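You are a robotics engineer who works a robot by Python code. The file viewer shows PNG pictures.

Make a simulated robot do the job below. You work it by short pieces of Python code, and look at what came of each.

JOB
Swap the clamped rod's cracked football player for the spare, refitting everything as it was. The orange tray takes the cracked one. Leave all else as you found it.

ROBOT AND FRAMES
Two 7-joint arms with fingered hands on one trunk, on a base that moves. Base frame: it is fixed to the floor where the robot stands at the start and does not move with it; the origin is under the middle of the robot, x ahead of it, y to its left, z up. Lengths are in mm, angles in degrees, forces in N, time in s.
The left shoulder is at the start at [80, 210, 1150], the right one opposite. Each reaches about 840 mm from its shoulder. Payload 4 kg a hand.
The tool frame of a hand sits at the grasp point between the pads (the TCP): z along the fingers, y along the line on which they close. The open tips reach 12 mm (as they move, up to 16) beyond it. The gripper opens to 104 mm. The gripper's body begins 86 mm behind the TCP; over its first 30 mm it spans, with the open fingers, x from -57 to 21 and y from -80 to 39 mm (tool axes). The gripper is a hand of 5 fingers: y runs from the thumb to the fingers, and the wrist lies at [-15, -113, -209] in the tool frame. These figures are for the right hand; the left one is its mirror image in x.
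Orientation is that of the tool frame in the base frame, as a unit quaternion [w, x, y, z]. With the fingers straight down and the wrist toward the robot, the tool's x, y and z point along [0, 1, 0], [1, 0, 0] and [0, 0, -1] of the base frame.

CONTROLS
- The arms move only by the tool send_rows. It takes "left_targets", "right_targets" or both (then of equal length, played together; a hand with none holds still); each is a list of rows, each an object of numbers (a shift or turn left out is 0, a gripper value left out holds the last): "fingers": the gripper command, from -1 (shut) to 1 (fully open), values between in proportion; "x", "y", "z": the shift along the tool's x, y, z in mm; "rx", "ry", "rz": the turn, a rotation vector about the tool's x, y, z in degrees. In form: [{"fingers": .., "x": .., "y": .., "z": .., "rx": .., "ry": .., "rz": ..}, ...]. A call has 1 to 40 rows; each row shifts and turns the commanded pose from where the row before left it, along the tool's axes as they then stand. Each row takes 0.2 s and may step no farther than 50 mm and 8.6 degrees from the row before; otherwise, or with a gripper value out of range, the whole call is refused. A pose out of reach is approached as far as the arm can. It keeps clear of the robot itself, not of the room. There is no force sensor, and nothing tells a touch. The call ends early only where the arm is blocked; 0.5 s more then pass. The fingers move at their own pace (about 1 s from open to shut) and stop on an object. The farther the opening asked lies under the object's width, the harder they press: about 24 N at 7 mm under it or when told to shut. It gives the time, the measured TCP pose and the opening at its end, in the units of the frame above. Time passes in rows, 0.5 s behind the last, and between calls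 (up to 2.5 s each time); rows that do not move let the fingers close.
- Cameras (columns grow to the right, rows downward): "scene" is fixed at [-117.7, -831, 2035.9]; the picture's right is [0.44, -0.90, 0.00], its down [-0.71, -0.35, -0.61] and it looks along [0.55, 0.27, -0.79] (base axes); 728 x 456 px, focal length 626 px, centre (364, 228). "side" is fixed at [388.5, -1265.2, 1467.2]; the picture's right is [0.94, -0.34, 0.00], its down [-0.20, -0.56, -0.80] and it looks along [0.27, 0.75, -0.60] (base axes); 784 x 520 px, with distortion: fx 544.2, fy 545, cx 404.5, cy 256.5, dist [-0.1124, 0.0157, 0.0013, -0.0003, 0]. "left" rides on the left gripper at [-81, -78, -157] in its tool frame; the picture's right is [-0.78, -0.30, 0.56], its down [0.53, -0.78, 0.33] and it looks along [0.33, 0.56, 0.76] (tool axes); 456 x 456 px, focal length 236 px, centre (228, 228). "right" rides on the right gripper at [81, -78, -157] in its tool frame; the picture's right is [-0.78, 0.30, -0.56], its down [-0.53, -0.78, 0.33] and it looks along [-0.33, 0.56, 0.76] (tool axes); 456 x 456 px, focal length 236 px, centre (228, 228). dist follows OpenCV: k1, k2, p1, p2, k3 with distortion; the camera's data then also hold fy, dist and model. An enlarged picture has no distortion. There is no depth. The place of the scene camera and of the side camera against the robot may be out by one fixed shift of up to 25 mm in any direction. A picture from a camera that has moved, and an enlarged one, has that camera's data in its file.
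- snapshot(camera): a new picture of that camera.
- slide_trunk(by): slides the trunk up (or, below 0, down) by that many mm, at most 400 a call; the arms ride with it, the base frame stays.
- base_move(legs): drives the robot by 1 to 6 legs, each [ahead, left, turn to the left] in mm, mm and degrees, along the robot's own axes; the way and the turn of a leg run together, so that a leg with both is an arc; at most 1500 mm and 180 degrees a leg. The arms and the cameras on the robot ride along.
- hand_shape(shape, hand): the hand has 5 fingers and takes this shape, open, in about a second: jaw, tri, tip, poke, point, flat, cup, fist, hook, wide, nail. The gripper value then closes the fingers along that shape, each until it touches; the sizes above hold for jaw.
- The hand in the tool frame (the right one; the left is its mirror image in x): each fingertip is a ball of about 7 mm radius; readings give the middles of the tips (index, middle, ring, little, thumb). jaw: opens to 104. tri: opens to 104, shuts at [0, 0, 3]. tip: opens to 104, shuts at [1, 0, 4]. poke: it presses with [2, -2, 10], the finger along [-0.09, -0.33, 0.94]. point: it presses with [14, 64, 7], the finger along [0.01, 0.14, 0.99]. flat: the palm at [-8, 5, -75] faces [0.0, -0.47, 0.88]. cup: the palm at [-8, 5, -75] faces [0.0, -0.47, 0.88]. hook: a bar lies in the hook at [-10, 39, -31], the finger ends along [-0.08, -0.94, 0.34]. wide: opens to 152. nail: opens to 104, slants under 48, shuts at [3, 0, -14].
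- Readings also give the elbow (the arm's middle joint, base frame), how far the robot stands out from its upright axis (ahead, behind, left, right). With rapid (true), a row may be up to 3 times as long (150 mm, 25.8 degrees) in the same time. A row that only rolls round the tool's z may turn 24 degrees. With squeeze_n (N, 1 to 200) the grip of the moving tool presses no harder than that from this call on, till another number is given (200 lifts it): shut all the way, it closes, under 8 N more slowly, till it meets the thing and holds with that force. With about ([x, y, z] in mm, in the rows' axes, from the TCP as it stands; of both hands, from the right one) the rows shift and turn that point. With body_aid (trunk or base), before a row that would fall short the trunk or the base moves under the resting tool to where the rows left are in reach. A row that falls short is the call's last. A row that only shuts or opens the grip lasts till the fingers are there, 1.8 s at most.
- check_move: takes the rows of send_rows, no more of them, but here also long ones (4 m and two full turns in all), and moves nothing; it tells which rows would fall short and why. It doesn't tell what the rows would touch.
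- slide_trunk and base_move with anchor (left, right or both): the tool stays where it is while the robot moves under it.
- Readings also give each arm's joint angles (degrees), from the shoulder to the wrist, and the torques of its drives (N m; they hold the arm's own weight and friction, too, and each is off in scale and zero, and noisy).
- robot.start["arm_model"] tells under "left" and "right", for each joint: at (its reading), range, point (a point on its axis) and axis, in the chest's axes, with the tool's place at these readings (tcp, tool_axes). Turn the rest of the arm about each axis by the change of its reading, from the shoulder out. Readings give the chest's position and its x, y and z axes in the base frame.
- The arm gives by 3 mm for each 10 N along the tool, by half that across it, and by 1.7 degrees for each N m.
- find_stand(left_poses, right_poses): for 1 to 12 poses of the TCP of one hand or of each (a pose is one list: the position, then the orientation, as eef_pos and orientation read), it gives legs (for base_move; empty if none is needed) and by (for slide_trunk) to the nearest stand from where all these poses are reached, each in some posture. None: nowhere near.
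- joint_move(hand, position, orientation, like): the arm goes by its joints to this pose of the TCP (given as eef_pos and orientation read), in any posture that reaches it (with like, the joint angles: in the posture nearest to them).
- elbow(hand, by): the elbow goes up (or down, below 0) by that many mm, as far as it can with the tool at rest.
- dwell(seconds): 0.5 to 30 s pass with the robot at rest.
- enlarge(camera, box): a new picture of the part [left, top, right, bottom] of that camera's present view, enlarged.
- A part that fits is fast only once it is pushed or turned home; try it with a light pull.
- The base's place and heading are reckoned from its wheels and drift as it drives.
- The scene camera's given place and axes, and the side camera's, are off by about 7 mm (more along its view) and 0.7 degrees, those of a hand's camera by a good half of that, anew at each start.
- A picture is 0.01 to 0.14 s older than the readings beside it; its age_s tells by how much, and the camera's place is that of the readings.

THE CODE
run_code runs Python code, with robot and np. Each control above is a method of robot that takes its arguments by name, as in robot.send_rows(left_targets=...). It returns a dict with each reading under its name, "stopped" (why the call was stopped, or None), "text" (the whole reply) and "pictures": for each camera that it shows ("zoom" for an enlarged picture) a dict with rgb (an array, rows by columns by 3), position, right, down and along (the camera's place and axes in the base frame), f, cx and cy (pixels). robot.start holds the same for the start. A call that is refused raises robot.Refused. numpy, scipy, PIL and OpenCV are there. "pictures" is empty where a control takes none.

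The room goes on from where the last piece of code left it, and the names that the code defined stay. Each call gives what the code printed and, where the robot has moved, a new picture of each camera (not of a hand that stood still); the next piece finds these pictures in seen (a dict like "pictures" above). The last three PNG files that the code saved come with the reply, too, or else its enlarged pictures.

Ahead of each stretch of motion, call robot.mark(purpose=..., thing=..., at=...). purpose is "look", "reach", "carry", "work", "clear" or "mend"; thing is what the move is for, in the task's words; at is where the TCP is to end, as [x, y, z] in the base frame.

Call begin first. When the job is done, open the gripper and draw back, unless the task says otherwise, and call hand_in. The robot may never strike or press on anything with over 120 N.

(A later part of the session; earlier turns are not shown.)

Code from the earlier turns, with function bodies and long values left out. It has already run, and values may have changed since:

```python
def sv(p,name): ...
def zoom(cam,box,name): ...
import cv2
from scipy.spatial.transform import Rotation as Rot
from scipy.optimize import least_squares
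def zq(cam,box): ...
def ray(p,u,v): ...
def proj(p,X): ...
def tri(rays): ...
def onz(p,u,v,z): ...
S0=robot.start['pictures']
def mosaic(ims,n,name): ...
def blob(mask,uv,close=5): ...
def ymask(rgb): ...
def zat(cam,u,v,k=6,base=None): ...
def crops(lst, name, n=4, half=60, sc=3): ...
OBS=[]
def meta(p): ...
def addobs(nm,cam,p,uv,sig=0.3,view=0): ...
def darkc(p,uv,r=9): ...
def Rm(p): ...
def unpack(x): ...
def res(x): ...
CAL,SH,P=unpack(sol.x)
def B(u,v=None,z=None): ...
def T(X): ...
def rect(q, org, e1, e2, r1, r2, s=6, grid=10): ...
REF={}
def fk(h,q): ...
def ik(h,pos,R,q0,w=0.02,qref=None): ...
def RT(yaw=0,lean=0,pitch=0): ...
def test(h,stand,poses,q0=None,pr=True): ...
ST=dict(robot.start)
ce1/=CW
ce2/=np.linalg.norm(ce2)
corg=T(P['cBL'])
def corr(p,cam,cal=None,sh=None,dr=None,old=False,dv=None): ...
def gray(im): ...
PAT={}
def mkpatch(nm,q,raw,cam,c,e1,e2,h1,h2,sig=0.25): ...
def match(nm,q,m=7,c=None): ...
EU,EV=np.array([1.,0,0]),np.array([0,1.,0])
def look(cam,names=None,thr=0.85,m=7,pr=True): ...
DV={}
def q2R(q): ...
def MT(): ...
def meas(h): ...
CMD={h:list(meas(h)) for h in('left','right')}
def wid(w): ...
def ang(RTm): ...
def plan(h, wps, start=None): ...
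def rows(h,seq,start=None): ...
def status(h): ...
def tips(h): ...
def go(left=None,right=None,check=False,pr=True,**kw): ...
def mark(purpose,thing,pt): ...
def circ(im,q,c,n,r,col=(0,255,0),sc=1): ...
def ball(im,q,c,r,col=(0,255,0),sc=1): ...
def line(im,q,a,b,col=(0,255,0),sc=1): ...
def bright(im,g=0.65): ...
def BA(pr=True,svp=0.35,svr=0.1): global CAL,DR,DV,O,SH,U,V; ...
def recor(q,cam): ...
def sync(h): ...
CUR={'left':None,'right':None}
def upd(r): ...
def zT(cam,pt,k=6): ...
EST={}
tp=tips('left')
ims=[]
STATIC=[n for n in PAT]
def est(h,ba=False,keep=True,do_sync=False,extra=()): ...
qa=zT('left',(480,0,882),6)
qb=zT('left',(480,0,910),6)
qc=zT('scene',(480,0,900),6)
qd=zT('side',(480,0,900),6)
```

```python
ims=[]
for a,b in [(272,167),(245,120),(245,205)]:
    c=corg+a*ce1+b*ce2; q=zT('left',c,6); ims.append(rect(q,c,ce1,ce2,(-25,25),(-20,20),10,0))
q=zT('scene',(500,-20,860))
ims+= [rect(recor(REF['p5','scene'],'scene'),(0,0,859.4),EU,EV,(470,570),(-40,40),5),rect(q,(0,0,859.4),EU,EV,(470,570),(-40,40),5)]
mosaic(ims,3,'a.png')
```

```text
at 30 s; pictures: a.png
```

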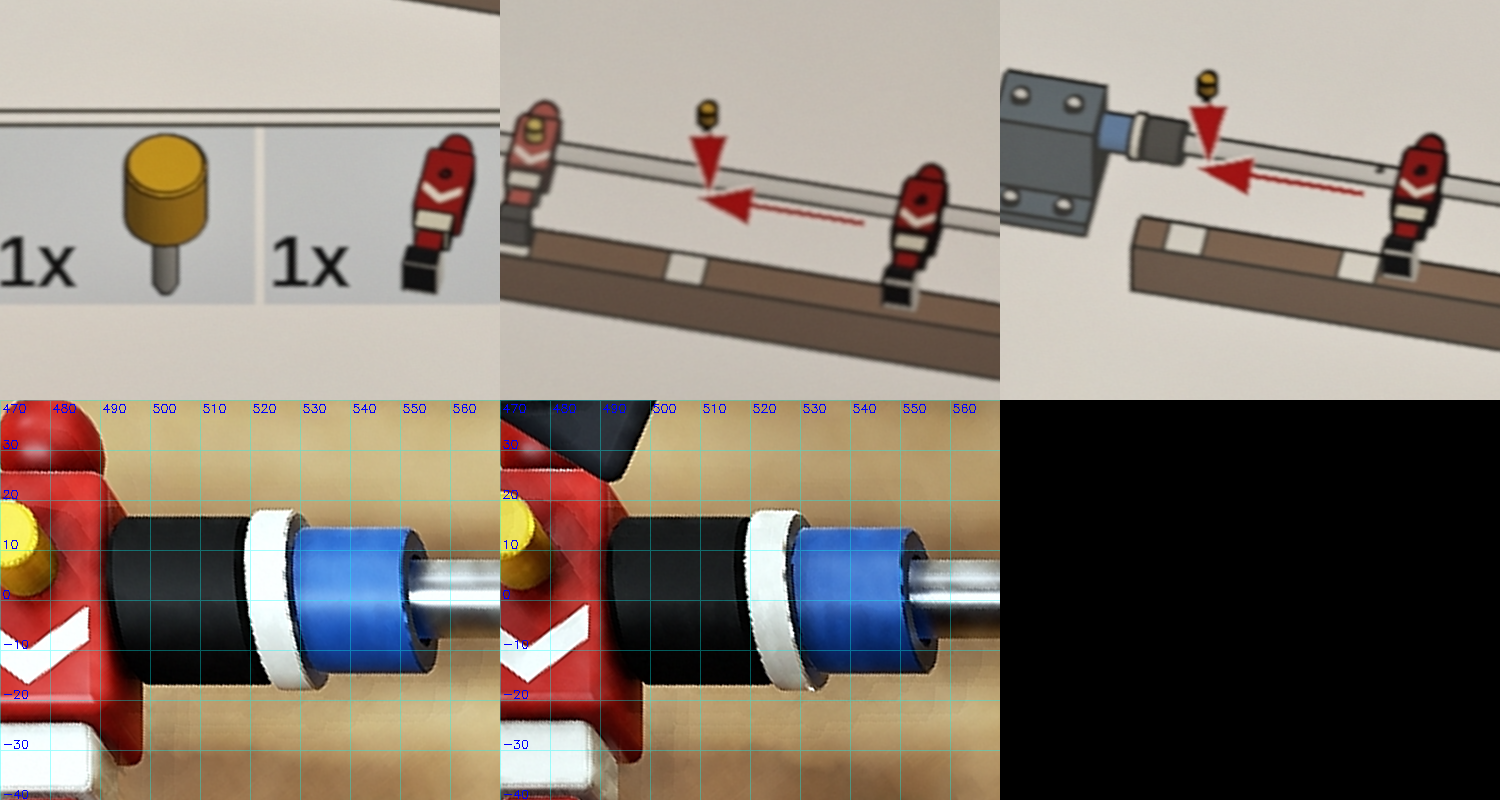

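```python
def pinpos(pt,cams,k=6):
    rs=[];ims=[]
    for c in cams:
        q=zT(c,pt,k); ctr,hh=blob(ymask(q['rgb']),proj(q,B(pt)),9); rs.append(ray(q,*ctr))
        im=q['rgb'].copy(); cv2.drawContours(im,[hh],-1,(0,255,0),1); ims.append(im)
    X,e=tri(rs); return T(X),e,ims
print(pinpos((480,0,879),['left','scene'])[:2])
CMD['left']=list(EST['left'])
mark('mend','pin of the outer player',(480,0,882))
go(left=[dict(w=28,n=1),dict(p=(479.6,0.2,895),R=RT(),v=15),dict(p=(479.6,0.2,883.5),v=6)])
est('left',keep=False); print(ST['left_fingertips']); print(tips('left')[[0,4]])
q=zT('left',(480,0,882),6); mosaic([bright(q['rgb'])],1,'a.png')
```

```text
(array([479.16,   1.4 , 879.75]), [0.16829562589923971, 0.16829562589921163])
left T [478.92   0.32 884.55] ang [-0.09 -0.16 -0.02] | meas-cmd [-0.68  0.12  1.05] [ 0.02 -0.16 -0.09] w 28.7 t 32.1
   q [-43.8, 24.6, -12.7, 98.2, -25.2, -99.0, 47.3] tau [0.81, 9.21, 0.58, 4.83, -0.66, 0.58, 0.05] elbow [ 252. -238.  918.]
 est left 11 pts dv [ 0.25  0.44 -1.03  0.04 -0.05  0.03] res 0.11 T [478.43   0.47 883.53] ang [-0.07 -0.12 -0.06] est-cmd [-1.17  0.27  0.03]
[[-0.2, 21.4, 3.6], [7.9, -4.2, -47.1], [24.9, -7.1, -56.1], [36.4, -8.2, -61.6], [0.7, -22.4, 2.9]]
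[[479.17  21.72 880.96]
 [478.19 -22.08 881.64]]
at 32 s; pictures: scene, left, side, a.png
```

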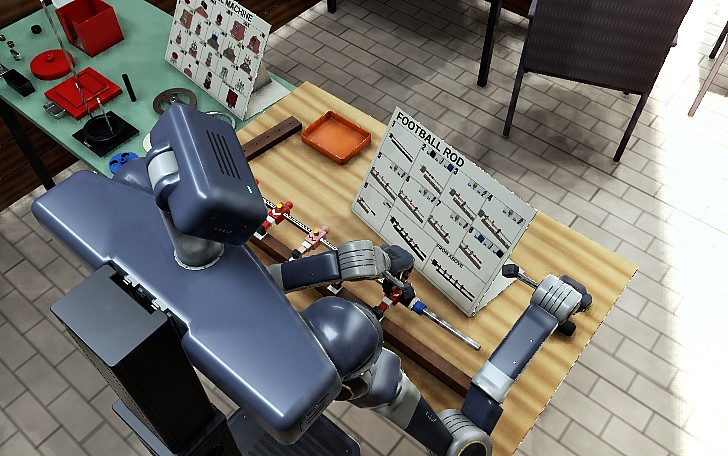

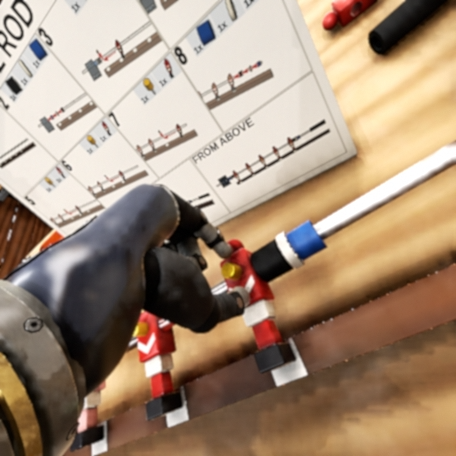

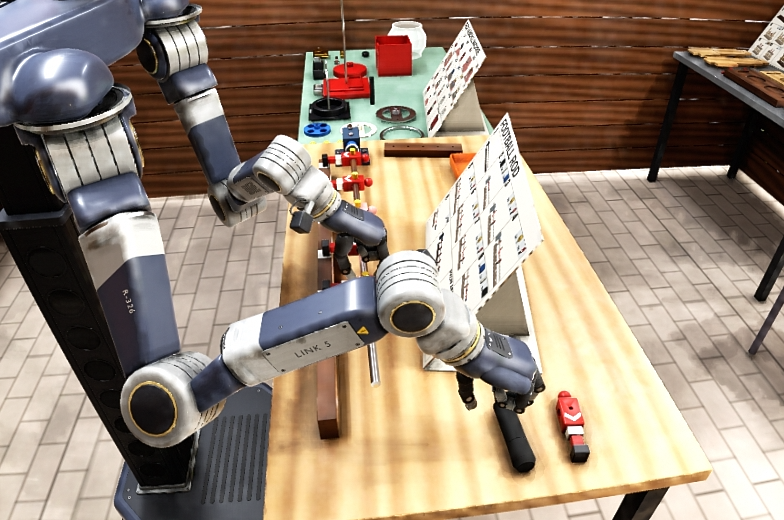

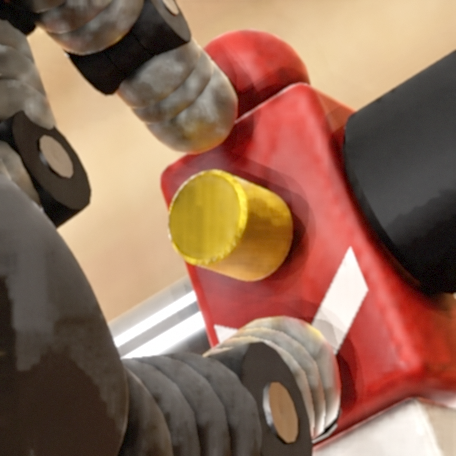

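```python
ims=[]
for q in(q,zT('scene',(480,0,880)),zT('side',(480,0,880)),qa):
    im=cv2.resize(bright(q['rgb']),None,fx=2,fy=2,interpolation=cv2.INTER_CUBIC)
    circ(im,q,(480.2,0,886.2),(0,0,1),6.5,sc=2);circ(im,q,(480.2,0,872.2),(0,0,1),6.5,sc=2);circ(im,q,(480.2,0,889.2),(0,0,1),6.5,(255,0,255),sc=2)
    x,y=(proj(q,B(480,0,876))*2).astype(int); im=cv2.copyMakeBorder(im,300,300,300,300,0); ims.append(im[y:y+600,x:x+600])
mosaic(ims,2,'a.png')
```

```text
at 32 s; pictures: a.png
```

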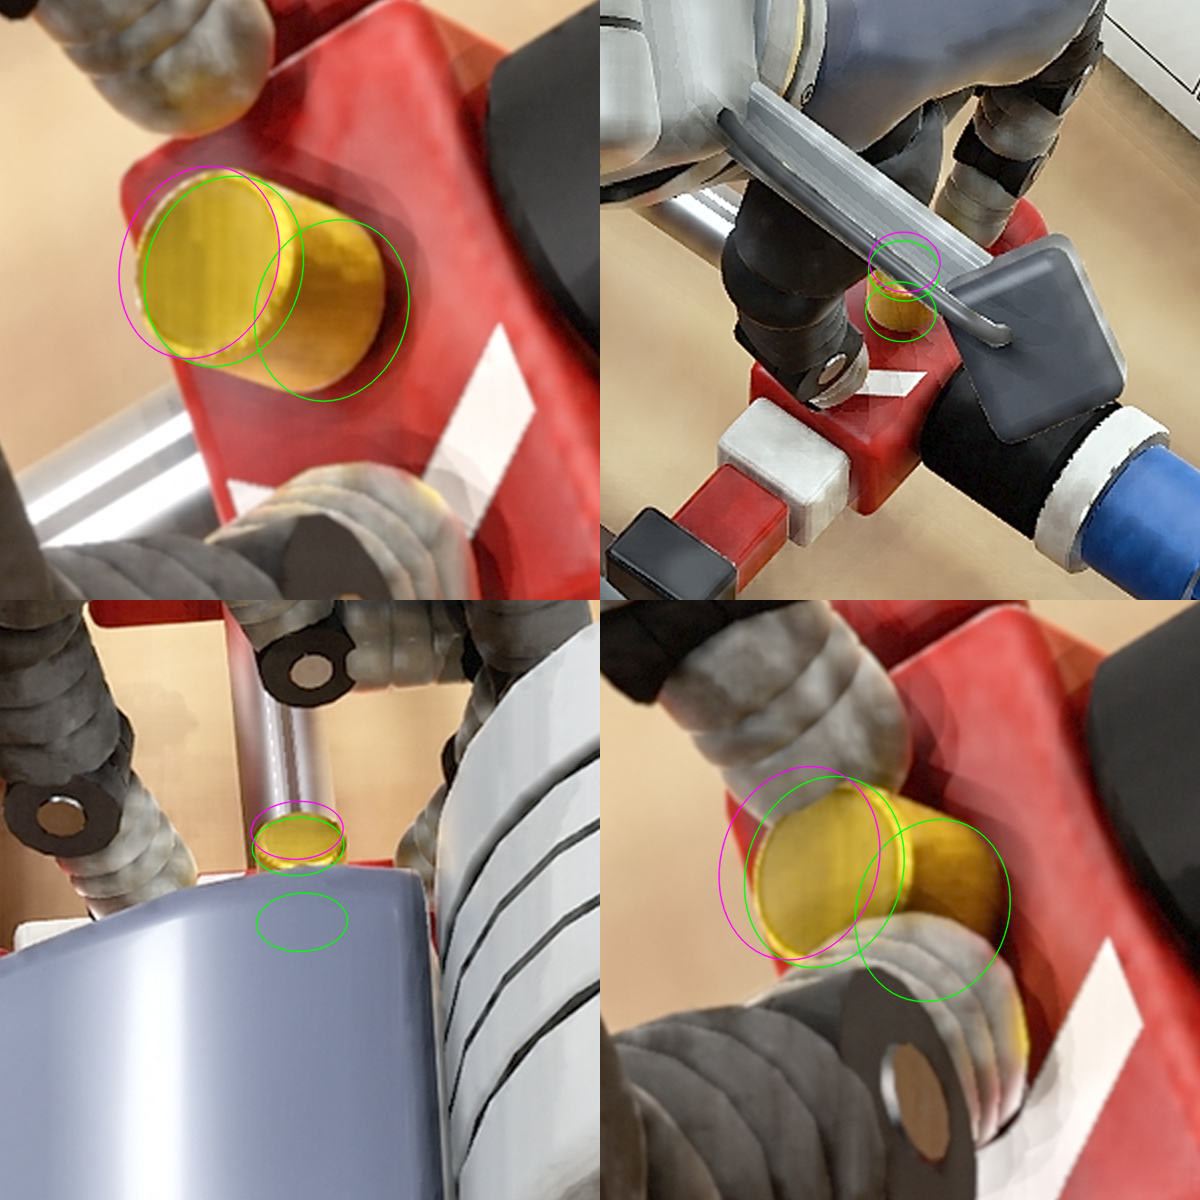

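```python
mark('work','pin of the outer player',(480,0,910))
go(left=[dict(d=(1.2,-0.3,-0.8),w=16,n=2),dict(w=0,n=1)],squeeze_n=16)
est('left',keep=False); print(ST['left_fingertips'])
qa=zT('left',(480,0,882),6)
go(left=[dict(d=(0,0,6),v=2)])
est('left',keep=False); print(ST['left_fingertips'])
qb=zT('left',(480,0,882),6)
mosaic([cv2.resize(bright(q['rgb']),None,fx=1.5,fy=1.5) for q in(qa,qb)],2,'a.png')
```

```text
left T [480.79   0.23 882.95] ang [-0.26 -0.07 -0.09] | meas-cmd [-0.01  0.33  0.25] [ 0.09 -0.07 -0.26] w 14.7 t 33.8
   q [-44.0, 24.6, -12.8, 97.9, -25.3, -98.8, 47.6] tau [0.4, 9.47, 0.29, 4.55, -0.39, 0.4, 0.01] elbow [ 253. -241.  916.]
 est left 11 pts dv [-0.04 -0.15 -0.89 -0.01 -0.01  0.03] res 0.06 T [480.96   0.23 882.05] ang [-0.22 -0.08 -0.11] est-cmd [ 0.16  0.33 -0.65]
[[-1.4, 10.6, 2.6], [9.0, -4.1, -54.2], [25.3, -6.6, -62.3], [35.8, -8.2, -67.4], [-0.1, -10.6, 1.3]]
left T [480.89   0.67 887.25] ang [-0.26 -0.16 -0.02] | meas-cmd [ 0.09  0.77 -1.45] [ 0.02 -0.16 -0.26] w 12.5 t 34.9
   q [-43.9, 25.0, -12.8, 98.3, -25.2, -99.5, 47.2] tau [0.28, 11.47, 0.07, 7.2, -1.15, 0.97, 0.05] elbow [ 256. -237.  917.]
 est left 12 pts dv [-0.73 -0.17 -1.11 -0.14 -0.06  0.05] res 0.07 T [481.29   0.01 886.06] ang [-0.2  -0.28 -0.1 ] est-cmd [ 0.49  0.11 -2.64]
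[[-0.4, 10.1, 3.3], [7.2, -2.7, -58.9], [25.2, -3.7, -65.9], [37.5, -5.5, -71.2], [-1.0, -11.6, 1.8]]
at 35 s; pictures: scene, left, side, a.png
```

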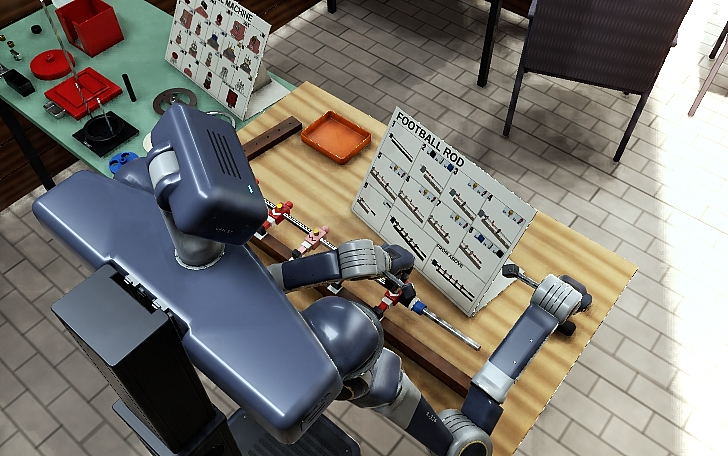

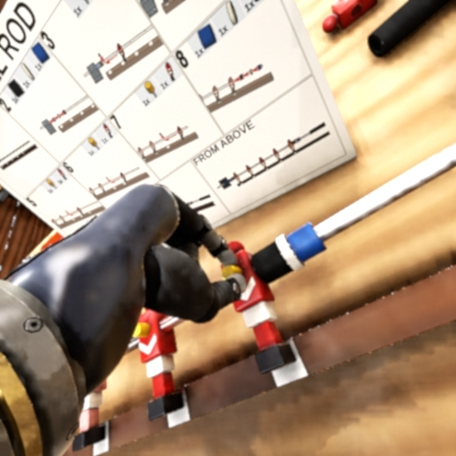

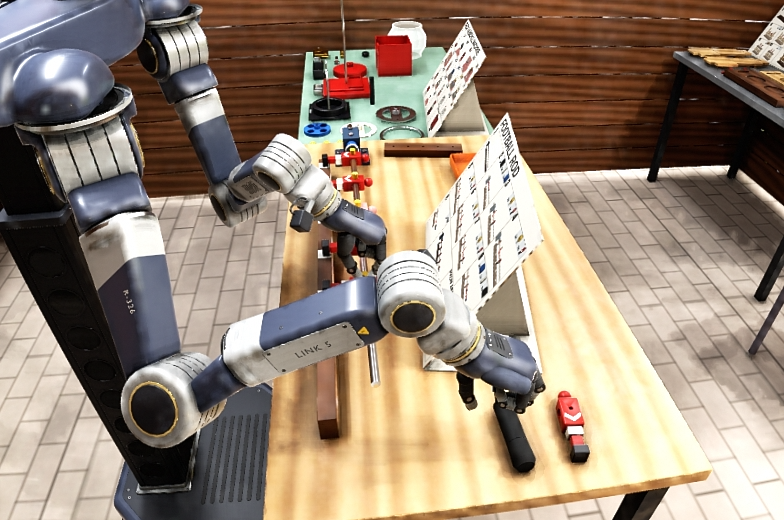

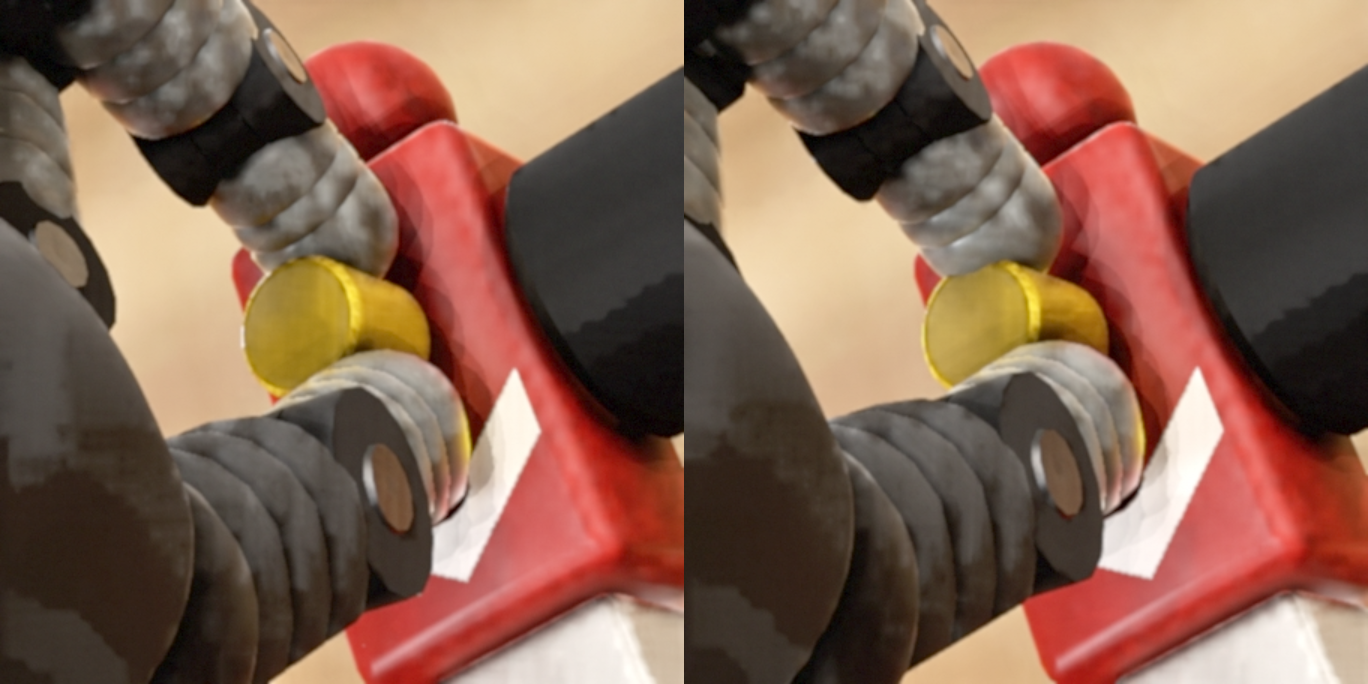

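```python
def crop(im,q,pt,half=300,sc=2):
    x,y=(proj(q,B(pt))*sc).astype(int); im=cv2.copyMakeBorder(im,half,half,half,half,0); return im[y:y+2*half,x:x+2*half]
def up(q,sc=2): return cv2.resize(bright(q['rgb']),None,fx=sc,fy=sc,interpolation=cv2.INTER_CUBIC)
ims=[]
for q in(qa,qb,zT('side',(480,0,880)),zT('scene',(480,0,880))):
    im=up(q)
    circ(im,q,(480.2,0,887.5),(0,0,1),6.2,sc=2);circ(im,q,(480.2,0,890.5),(0,0,1),6.2,(255,0,255),sc=2)
    ims.append(crop(im,q,(480,0,880)))
mosaic(ims,2,'a.png')
def jac(h):
    q=np.array(ST[h+'_joint angles']); p0,R0,_=fk(h,q); J=np.zeros((6,7))
    for i in range(7):
        qq=q.copy(); qq[i]+=0.01; p,R,_=fk(h,qq); J[:3,i]=(p-p0)/np.radians(0.01)/1000; J[3:,i]=Rot.from_matrix(R@R0.T).as_rotvec()/np.radians(0.01)
    C=MT().T@np.array(ST['chest axes']).T
    return np.vstack([C@J[:3],C@J[3:]])
def force(h,tau0):
    J=jac(h)[:3]; d=np.array(ST[h+'_joint torques'])-np.array(tau0); w=1/np.array([.3,.3,.25,.3,.12,.1,.03])
    return np.linalg.lstsq(J.T*w[:,None],d*w,rcond=None)[0]
print('force by the hand',force('left',[0.6,9.3,0.4,4.7,-0.6,0.48,0.02]))
```

```text
force by the hand [-0.38 -0.93  6.85]
at 35 s; pictures: a.png
```

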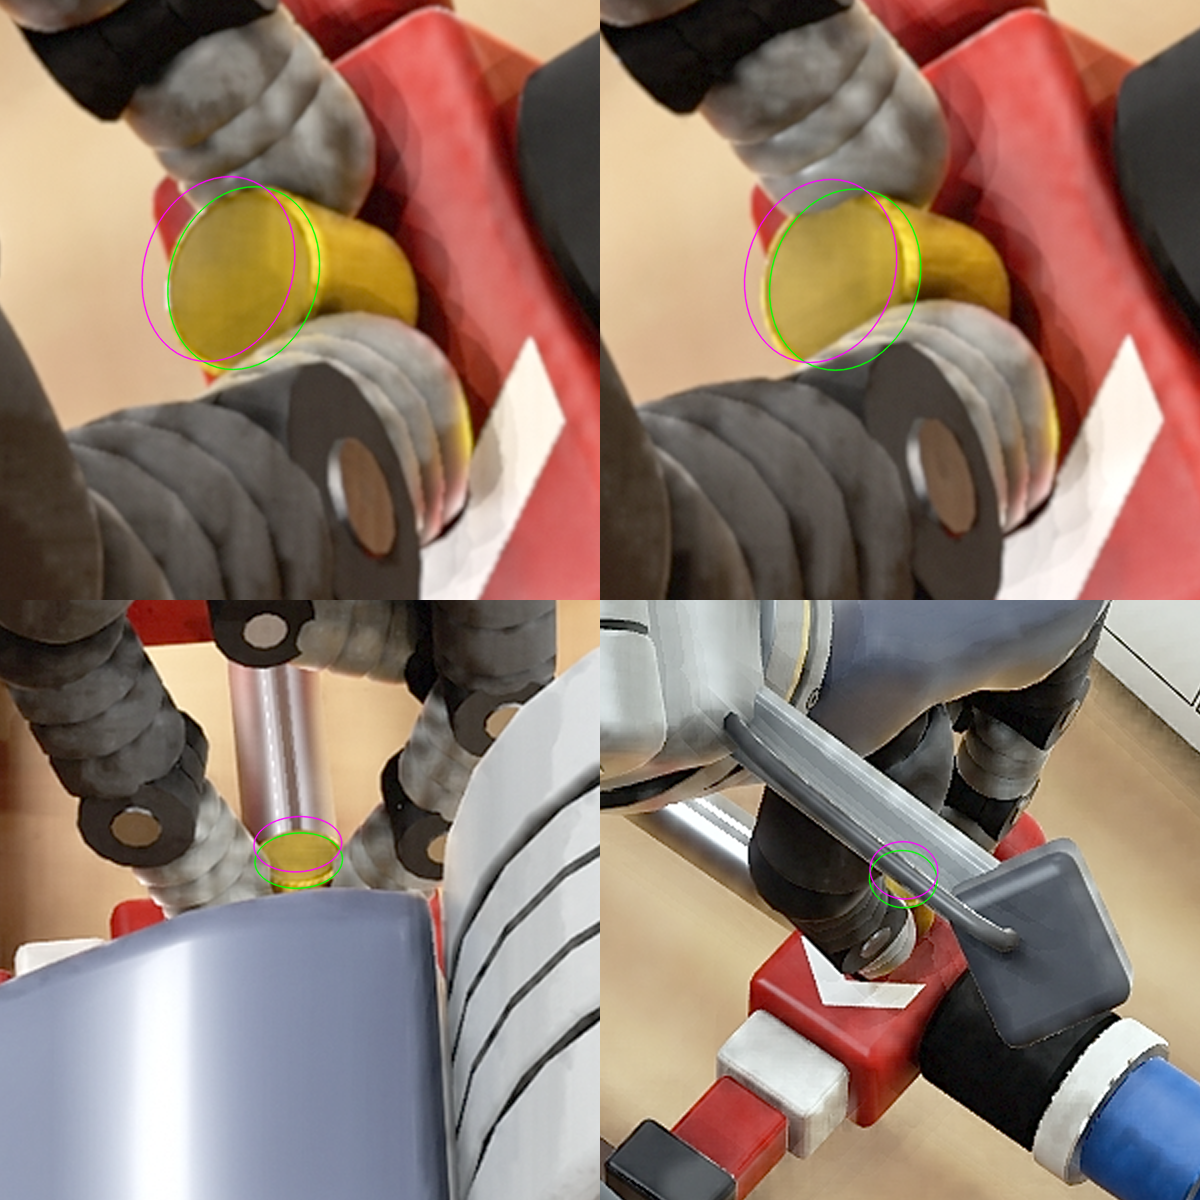

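```python
TAU0=[0.6,9.3,0.4,4.7,-0.6,0.48,0.02]
upd(robot.dwell(seconds=0.5)); status('left'); print(force('left',TAU0)); est('left',keep=False); print(ST['left_fingertips'])
q=zT('left',(480,0,882),6); im=up(q); circ(im,q,(480.2,0,887.5),(0,0,1),6.2,sc=2);circ(im,q,(480.2,0,890.5),(0,0,1),6.2,(255,0,255),sc=2)
mosaic([crop(im,q,(480,0,880))],1,'a.png')
```

```text
left T [480.71  -0.3  889.35] ang [-0.26 -0.23 -0.11] | meas-cmd [-0.09 -0.2   0.65] [ 0.11 -0.23 -0.26] w 10.2 t 35.4
   q [-44.0, 25.3, -12.8, 98.3, -25.2, -99.6, 47.3] tau [0.46, 10.51, 0.45, 5.64, -0.77, 0.48, -0.04] elbow [ 255. -238.  919.]
[-1.05 -1.33  3.58]
 est left 12 pts dv [ 0.05 -0.92 -0.27 -0.06 -0.05 -0.03] res 0.04 T [481.6   -0.01 889.03] ang [-0.28 -0.28 -0.17] est-cmd [0.8  0.09 0.33]
[[-0.4, 10.1, 3.3], [7.2, -2.7, -58.9], [25.4, -4.3, -65.3], [37.5, -5.5, -71.2], [0.7, -11.3, 1.5]]
at 35 s; pictures: scene, side, a.png
```

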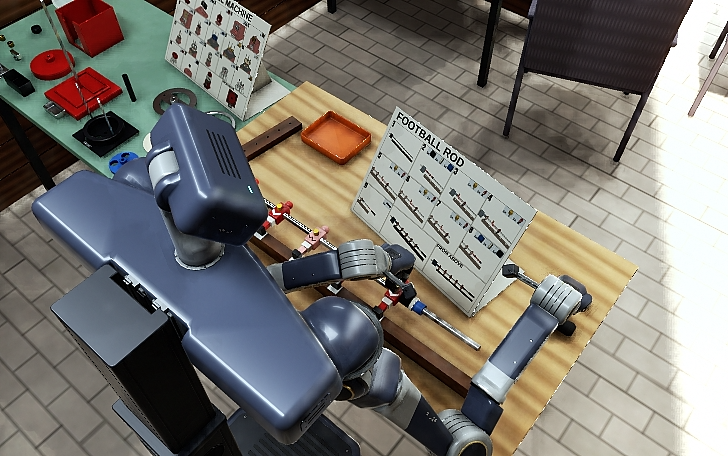

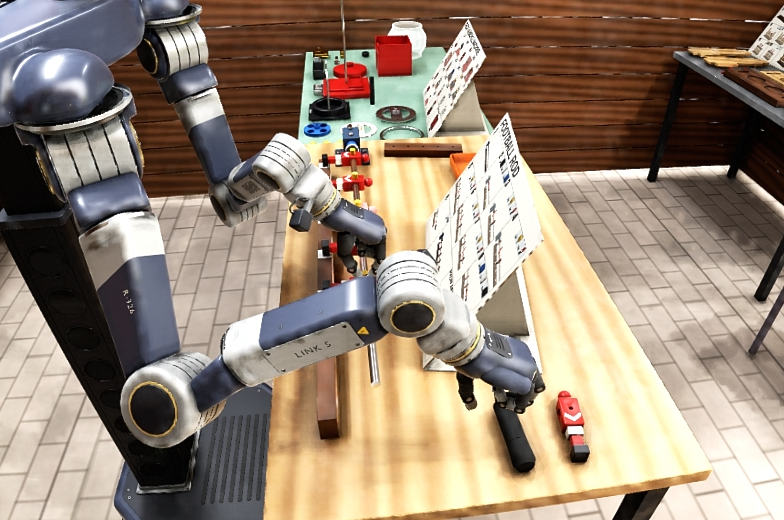

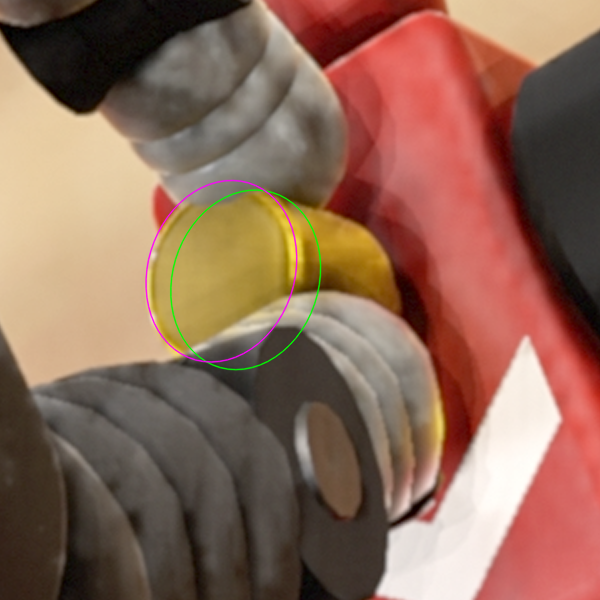

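```python
mark('mend','pin of the outer player',(480,0,884))
go(left=[dict(w=17,n=1),dict(d=(-0.9,0,-5),n=2)],squeeze_n=200)
go(left=[dict(w=0,n=1),dict(n=5)]); print(ST['left_fingertips'])
est('left',keep=False)
qa=zT('left',(480,0,886),6)
mark('work','pin of the outer player',(480,0,910))
go(left=[dict(d=(0,0,9),v=3)])
print(force('left',TAU0)); est('left',keep=False); print(ST['left_fingertips'])
qb=zT('left',(480,0,886),6)
ims=[]
for q,z in((qa,890),(qb,899)):
    im=up(q); circ(im,q,(480.2,0,z),(0,0,1),6.2,sc=2); ims.append(crop(im,q,(480,0,886)))
mosaic(ims,2,'a.png')
```

```text
left T [480.27  -0.19 884.25] ang [-0.09 -0.16 -0.02] | meas-cmd [ 0.37 -0.09  0.55] [ 0.02 -0.16 -0.09] w 15.8 t 37.1
   q [-43.9, 24.7, -12.8, 98.1, -25.2, -99.1, 47.4] tau [0.42, 9.33, 0.48, 4.87, -0.58, 0.56, 0.02] elbow [ 252. -240.  918.]
left T [480.74   0.02 883.95] ang [-0.26 -0.23 -0.11] | meas-cmd [0.84 0.12 0.25] [ 0.11 -0.23 -0.26] w 7.5 t 39.1
   q [-43.9, 24.7, -12.8, 98.1, -25.2, -99.0, 47.5] tau [0.58, 9.45, 0.37, 5.29, -0.86, 0.44, 0.04] elbow [ 252. -240.  918.]
[[0.1, 10.7, 4.0], [8.2, -2.8, -58.3], [24.6, -6.2, -64.4], [36.1, -5.6, -70.3], [0.0, -10.0, 1.4]]
 est left 11 pts dv [-0.09  0.92 -0.72 -0.06 -0.09  0.07] res 0.07 T [479.9   -0.26 883.18] ang [-0.18 -0.27 -0.21] est-cmd [ 0.   -0.16 -0.52]
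left T [480.23   0.   894.25] ang [-0.26 -0.23 -0.11] | meas-cmd [0.33 0.1  1.55] [ 0.11 -0.23 -0.26] w 7.5 t 40.0
   q [-43.9, 25.9, -12.7, 98.7, -25.1, -100.5, 46.7] tau [0.45, 9.79, 0.58, 4.48, -0.56, 0.44, 0.0] elbow [ 255. -234.  921.]
[-0.11 -0.23  0.4 ]
 est left 13 pts dv [ 0.99  0.36 -0.54 -0.02 -0.02  0.06] res 0.05 T [479.68   0.87 893.7 ] ang [-0.19 -0.24 -0.13] est-cmd [-0.22  0.97  1.  ]
[[0.1, 10.7, 4.0], [7.5, -1.8, -57.9], [25.0, -3.8, -65.9], [36.4, -4.5, -70.6], [1.5, -9.7, 2.1]]
at 40 s; pictures: scene, left, side, a.png
```

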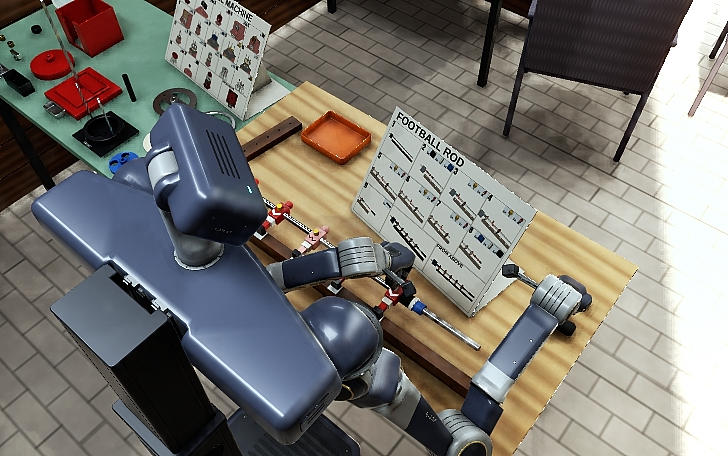

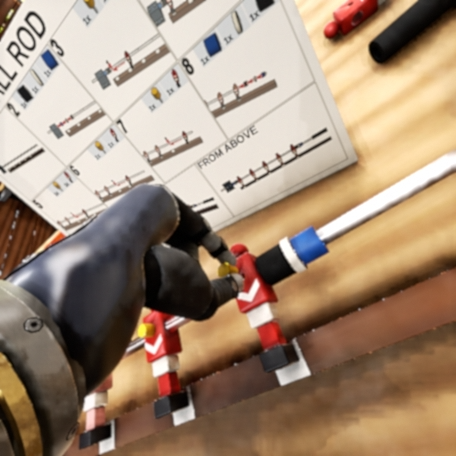

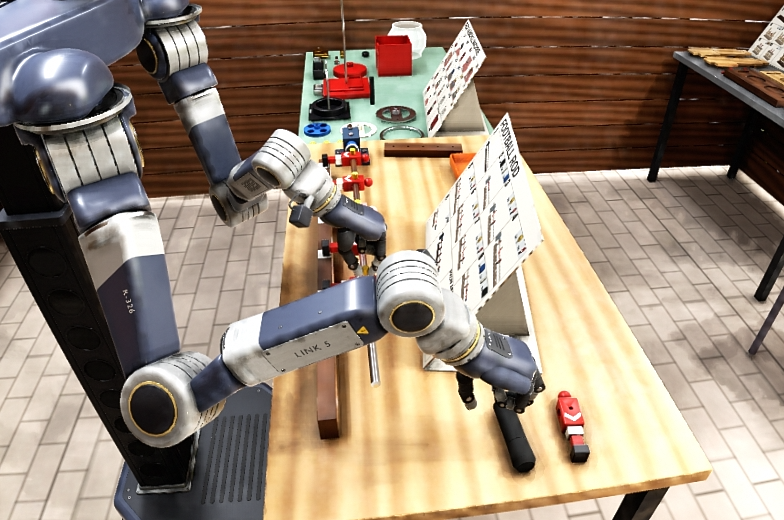

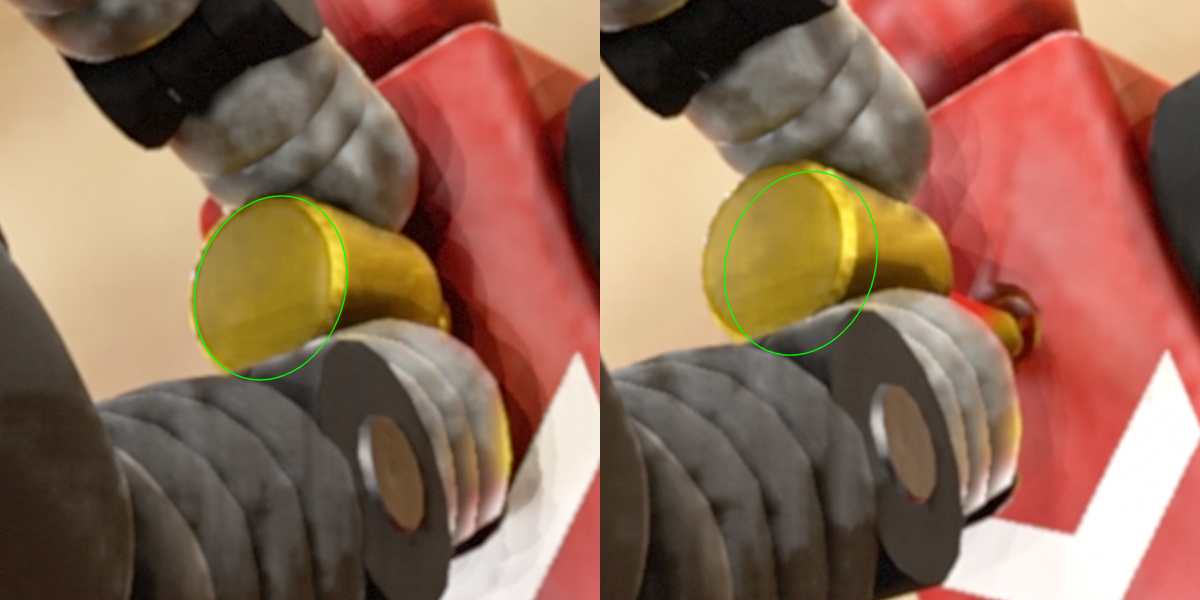

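```python
HOLE=lambda i:T(P['hole%d'%i])
h3=HOLE(3)
mark('carry','pin of the outer player',(h3[0],h3[1],830))
W=[dict(d=(0,0,12),v=6),dict(p=(460,0,935),v=25),dict(p=(80,20,940),R=RT(5),v=48),dict(p=(-90,160,905),R=RT(25),v=45),dict(p=(h3[0],h3[1],875),v=30),dict(p=(h3[0],h3[1],849),v=13,e='o')]
go(left=W)
est('left',ba=True,extra=['hole1','hole2','hole4','hole5']); print(ST['left_fingertips'])
ims=[]
for c in('left','side','scene'):
    q=zT(c,h3+[0,0,12],6); im=up(q); circ(im,q,h3,(0,0,1),2.5,sc=2); ims.append(crop(im,q,h3+[0,0,12]))
mosaic(ims,3,'a.png')
```

```text
left T [-120.19  195.33  848.85] ang [24.59 -0.18 -0.14] | meas-cmd [ 2.27  2.8  -0.15] [ 0.21 -0.1  -0.41] w 7.7 t 45.1
   q [23.0, 46.2, 21.7, 58.5, -4.4, -66.5, -18.2] tau [0.62, 14.68, -0.98, 5.53, 0.31, 0.85, -0.02] elbow [ 109. -131.  978.]
chi2 45.7 dof 247 max 1.7 spacing 119.99 O [ 686.63 -103.26    1.25] ang -12.97 DR [-0.79 -1.48 -0.17] sd pin5 [0.56 0.63 0.73]
  left [-0.03  0.42 -4.92  0.35  0.1  -0.03] [0.67 0.69 0.72 0.08 0.08 0.07]
  right [-2.01 -1.55  1.89 -0.12 -0.01 -0.12] [0.64 0.61 0.74 0.09 0.07 0.08]
  last views {('left', 10): array([-0.28, -0.55, -0.28, -0.07, -0.02,  0.01]), ('left', 19): array([ 0.07, -0.03,  0.2 ,  0.  , -0.  ,  0.  ])}
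 est left 4 pts dv [ 0.07 -0.03  0.2   0.   -0.    0.  ] res 0.05 T [-120.18  195.56  849.05] ang [24.58 -0.18 -0.15] est-cmd [2.29 2.88 0.05]
[[0.1, 10.7, 4.0], [7.5, -1.8, -57.9], [25.0, -3.8, -65.9], [36.4, -4.5, -70.6], [0.5, -9.8, 1.3]]
at 45 s; pictures: scene, left, side, a.png
```

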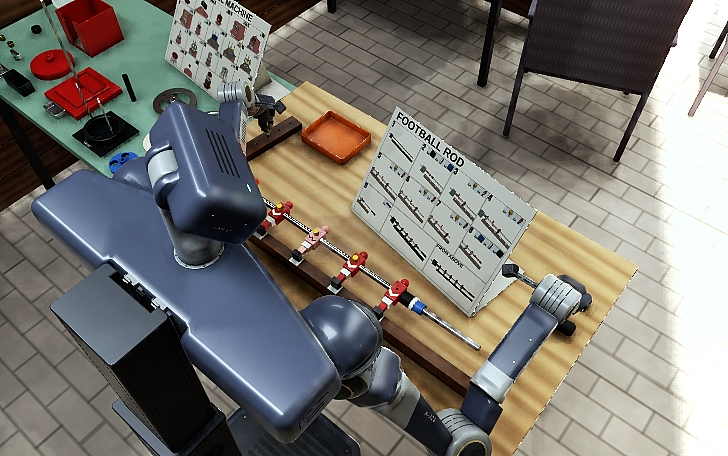

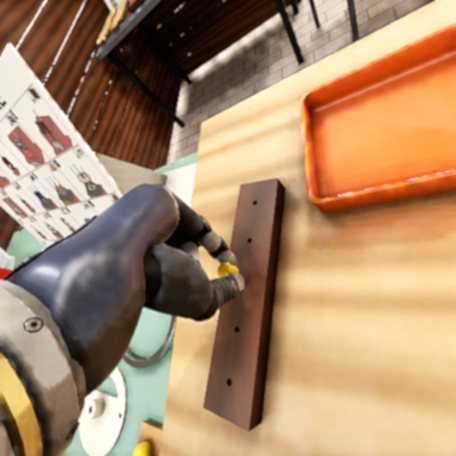

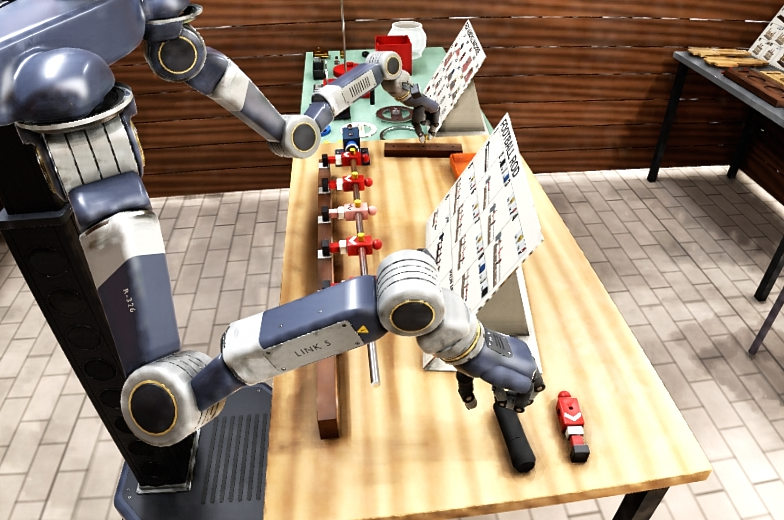

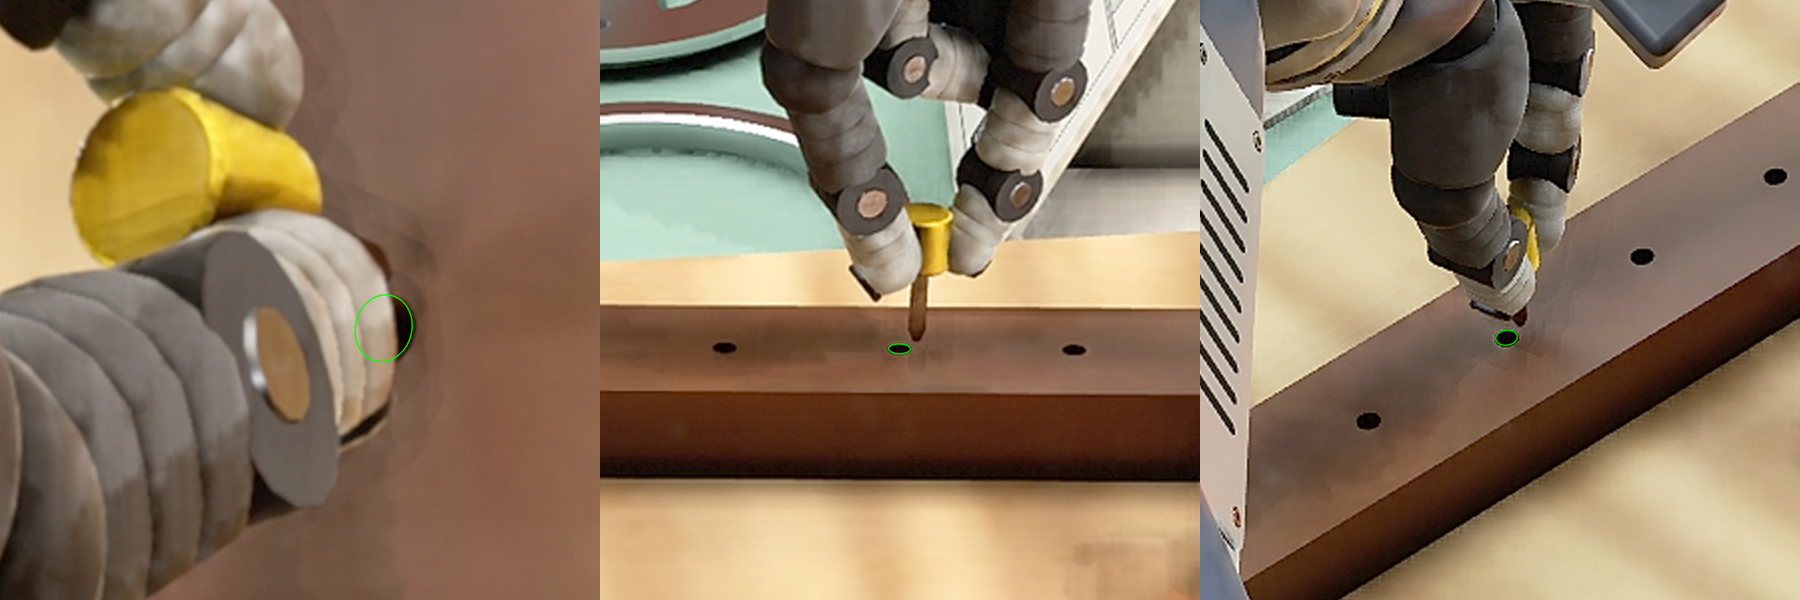

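```python
CR=[]
def show(pt,cams,name='a.png',half=300,sc=2,k=6,draw=None,n=3):
    CR.clear(); ims=[]
    for c in cams:
        q=zT(c,pt,k); im=up(q,sc)
        if draw: draw(im,q,sc)
        x,y=(proj(q,B(pt))*sc).astype(int); CR.append((q,x-half,y-half,sc,2*half,n)); ims.append(crop(im,q,pt,half,sc))
    mosaic(ims,n,name)
def pick(x,y):
    W,n=CR[0][4],CR[0][5]; i=int(x//W)+n*int(y//W); q,x0,y0,sc,_,_=CR[i]
    return ray(q,(x%W+x0)/sc,(y%W+y0)/sc)
def picktri(*pts):
    X,e=tri([pick(*p) for p in pts]); print('tri',T(X),np.round(e,2)); return T(X)
def pickz(x,y,z,ax=2):
    o,d=pick(x,y); oT=T(o); dT=MT().T@d; return oT+dT*(z-oT[ax])/dT[ax]
show(h3+[0,0,12],['left','side','scene'],draw=lambda im,q,sc:circ(im,q,h3,(0,0,1),2.5,sc=sc))
tip=picktri((918,341),(1521,324)); top=picktri((929,213),(143,178)); h3=HOLE(3); print(h3)
```

```text
tri [-121.29  196.53  823.71] [0.08 0.08]
tri [-122.06  197.74  854.69] [0.67 0.67]
[-122.43  192.51  821.4 ]
at 45 s; pictures: a.png
```

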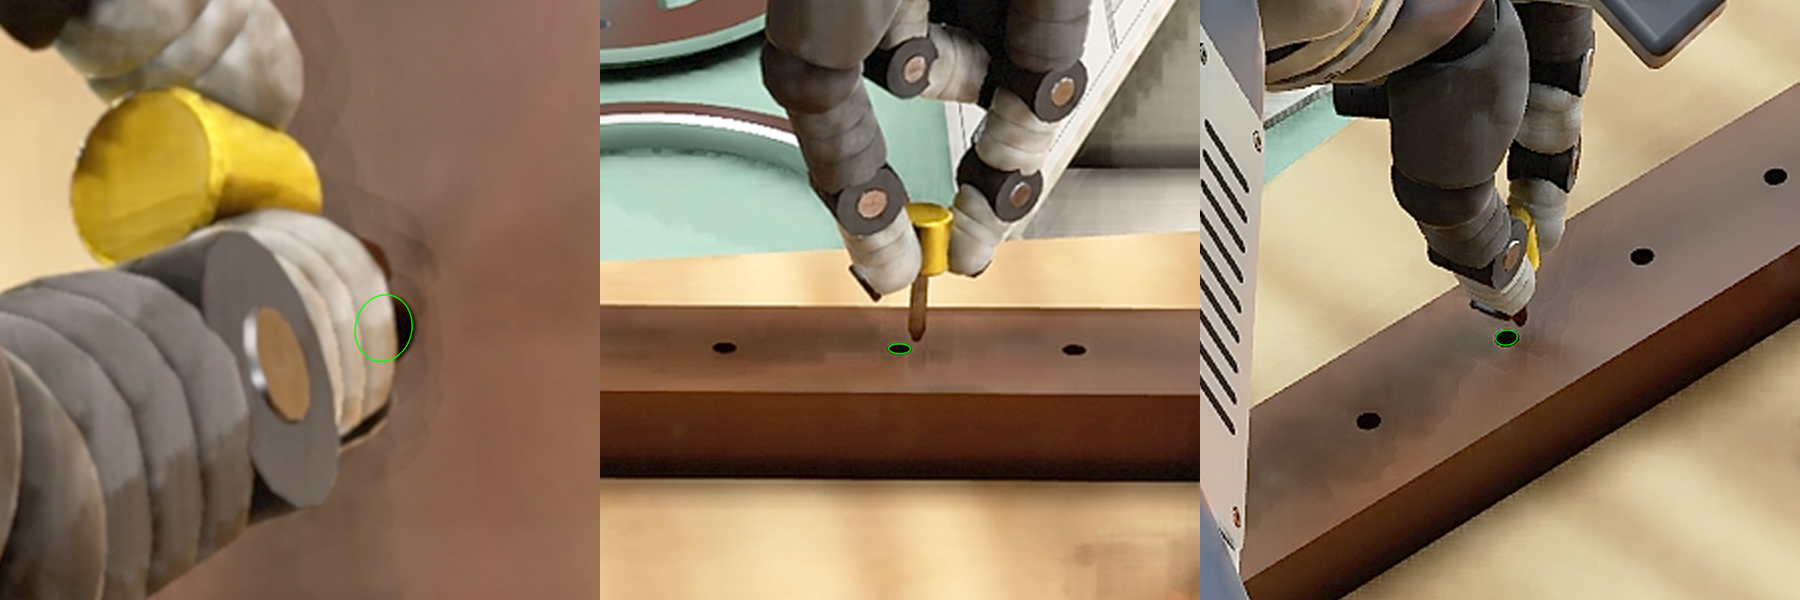

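```python
CMD['left']=list(EST['left'])
TAUr=ST['left_joint torques']
d=h3-tip
go(left=[dict(d=(d[0],d[1],0),n=2),dict(n=1),dict(d=(0,0,-7),v=2.5)])
print(force('left',TAUr))
show(h3+[0,0,12],['left','side','scene'],draw=lambda im,q,sc:circ(im,q,h3,(0,0,1),2.5,sc=sc))
```

```text
left T [-122.79  192.94  842.95] ang [24.58 -0.18 -0.14] | meas-cmd [-1.47  1.4   0.9 ] [-0. -0. -0.] w 7.6 t 47.2
   q [23.3, 45.3, 21.9, 58.8, -4.0, -66.0, -18.8] tau [0.1, 13.31, -1.13, 5.66, 0.15, 0.66, 0.04] elbow [ 108. -131.  974.]
[ 0.63 -0.17 -1.16]
at 47 s; pictures: scene, left, side, a.png
```

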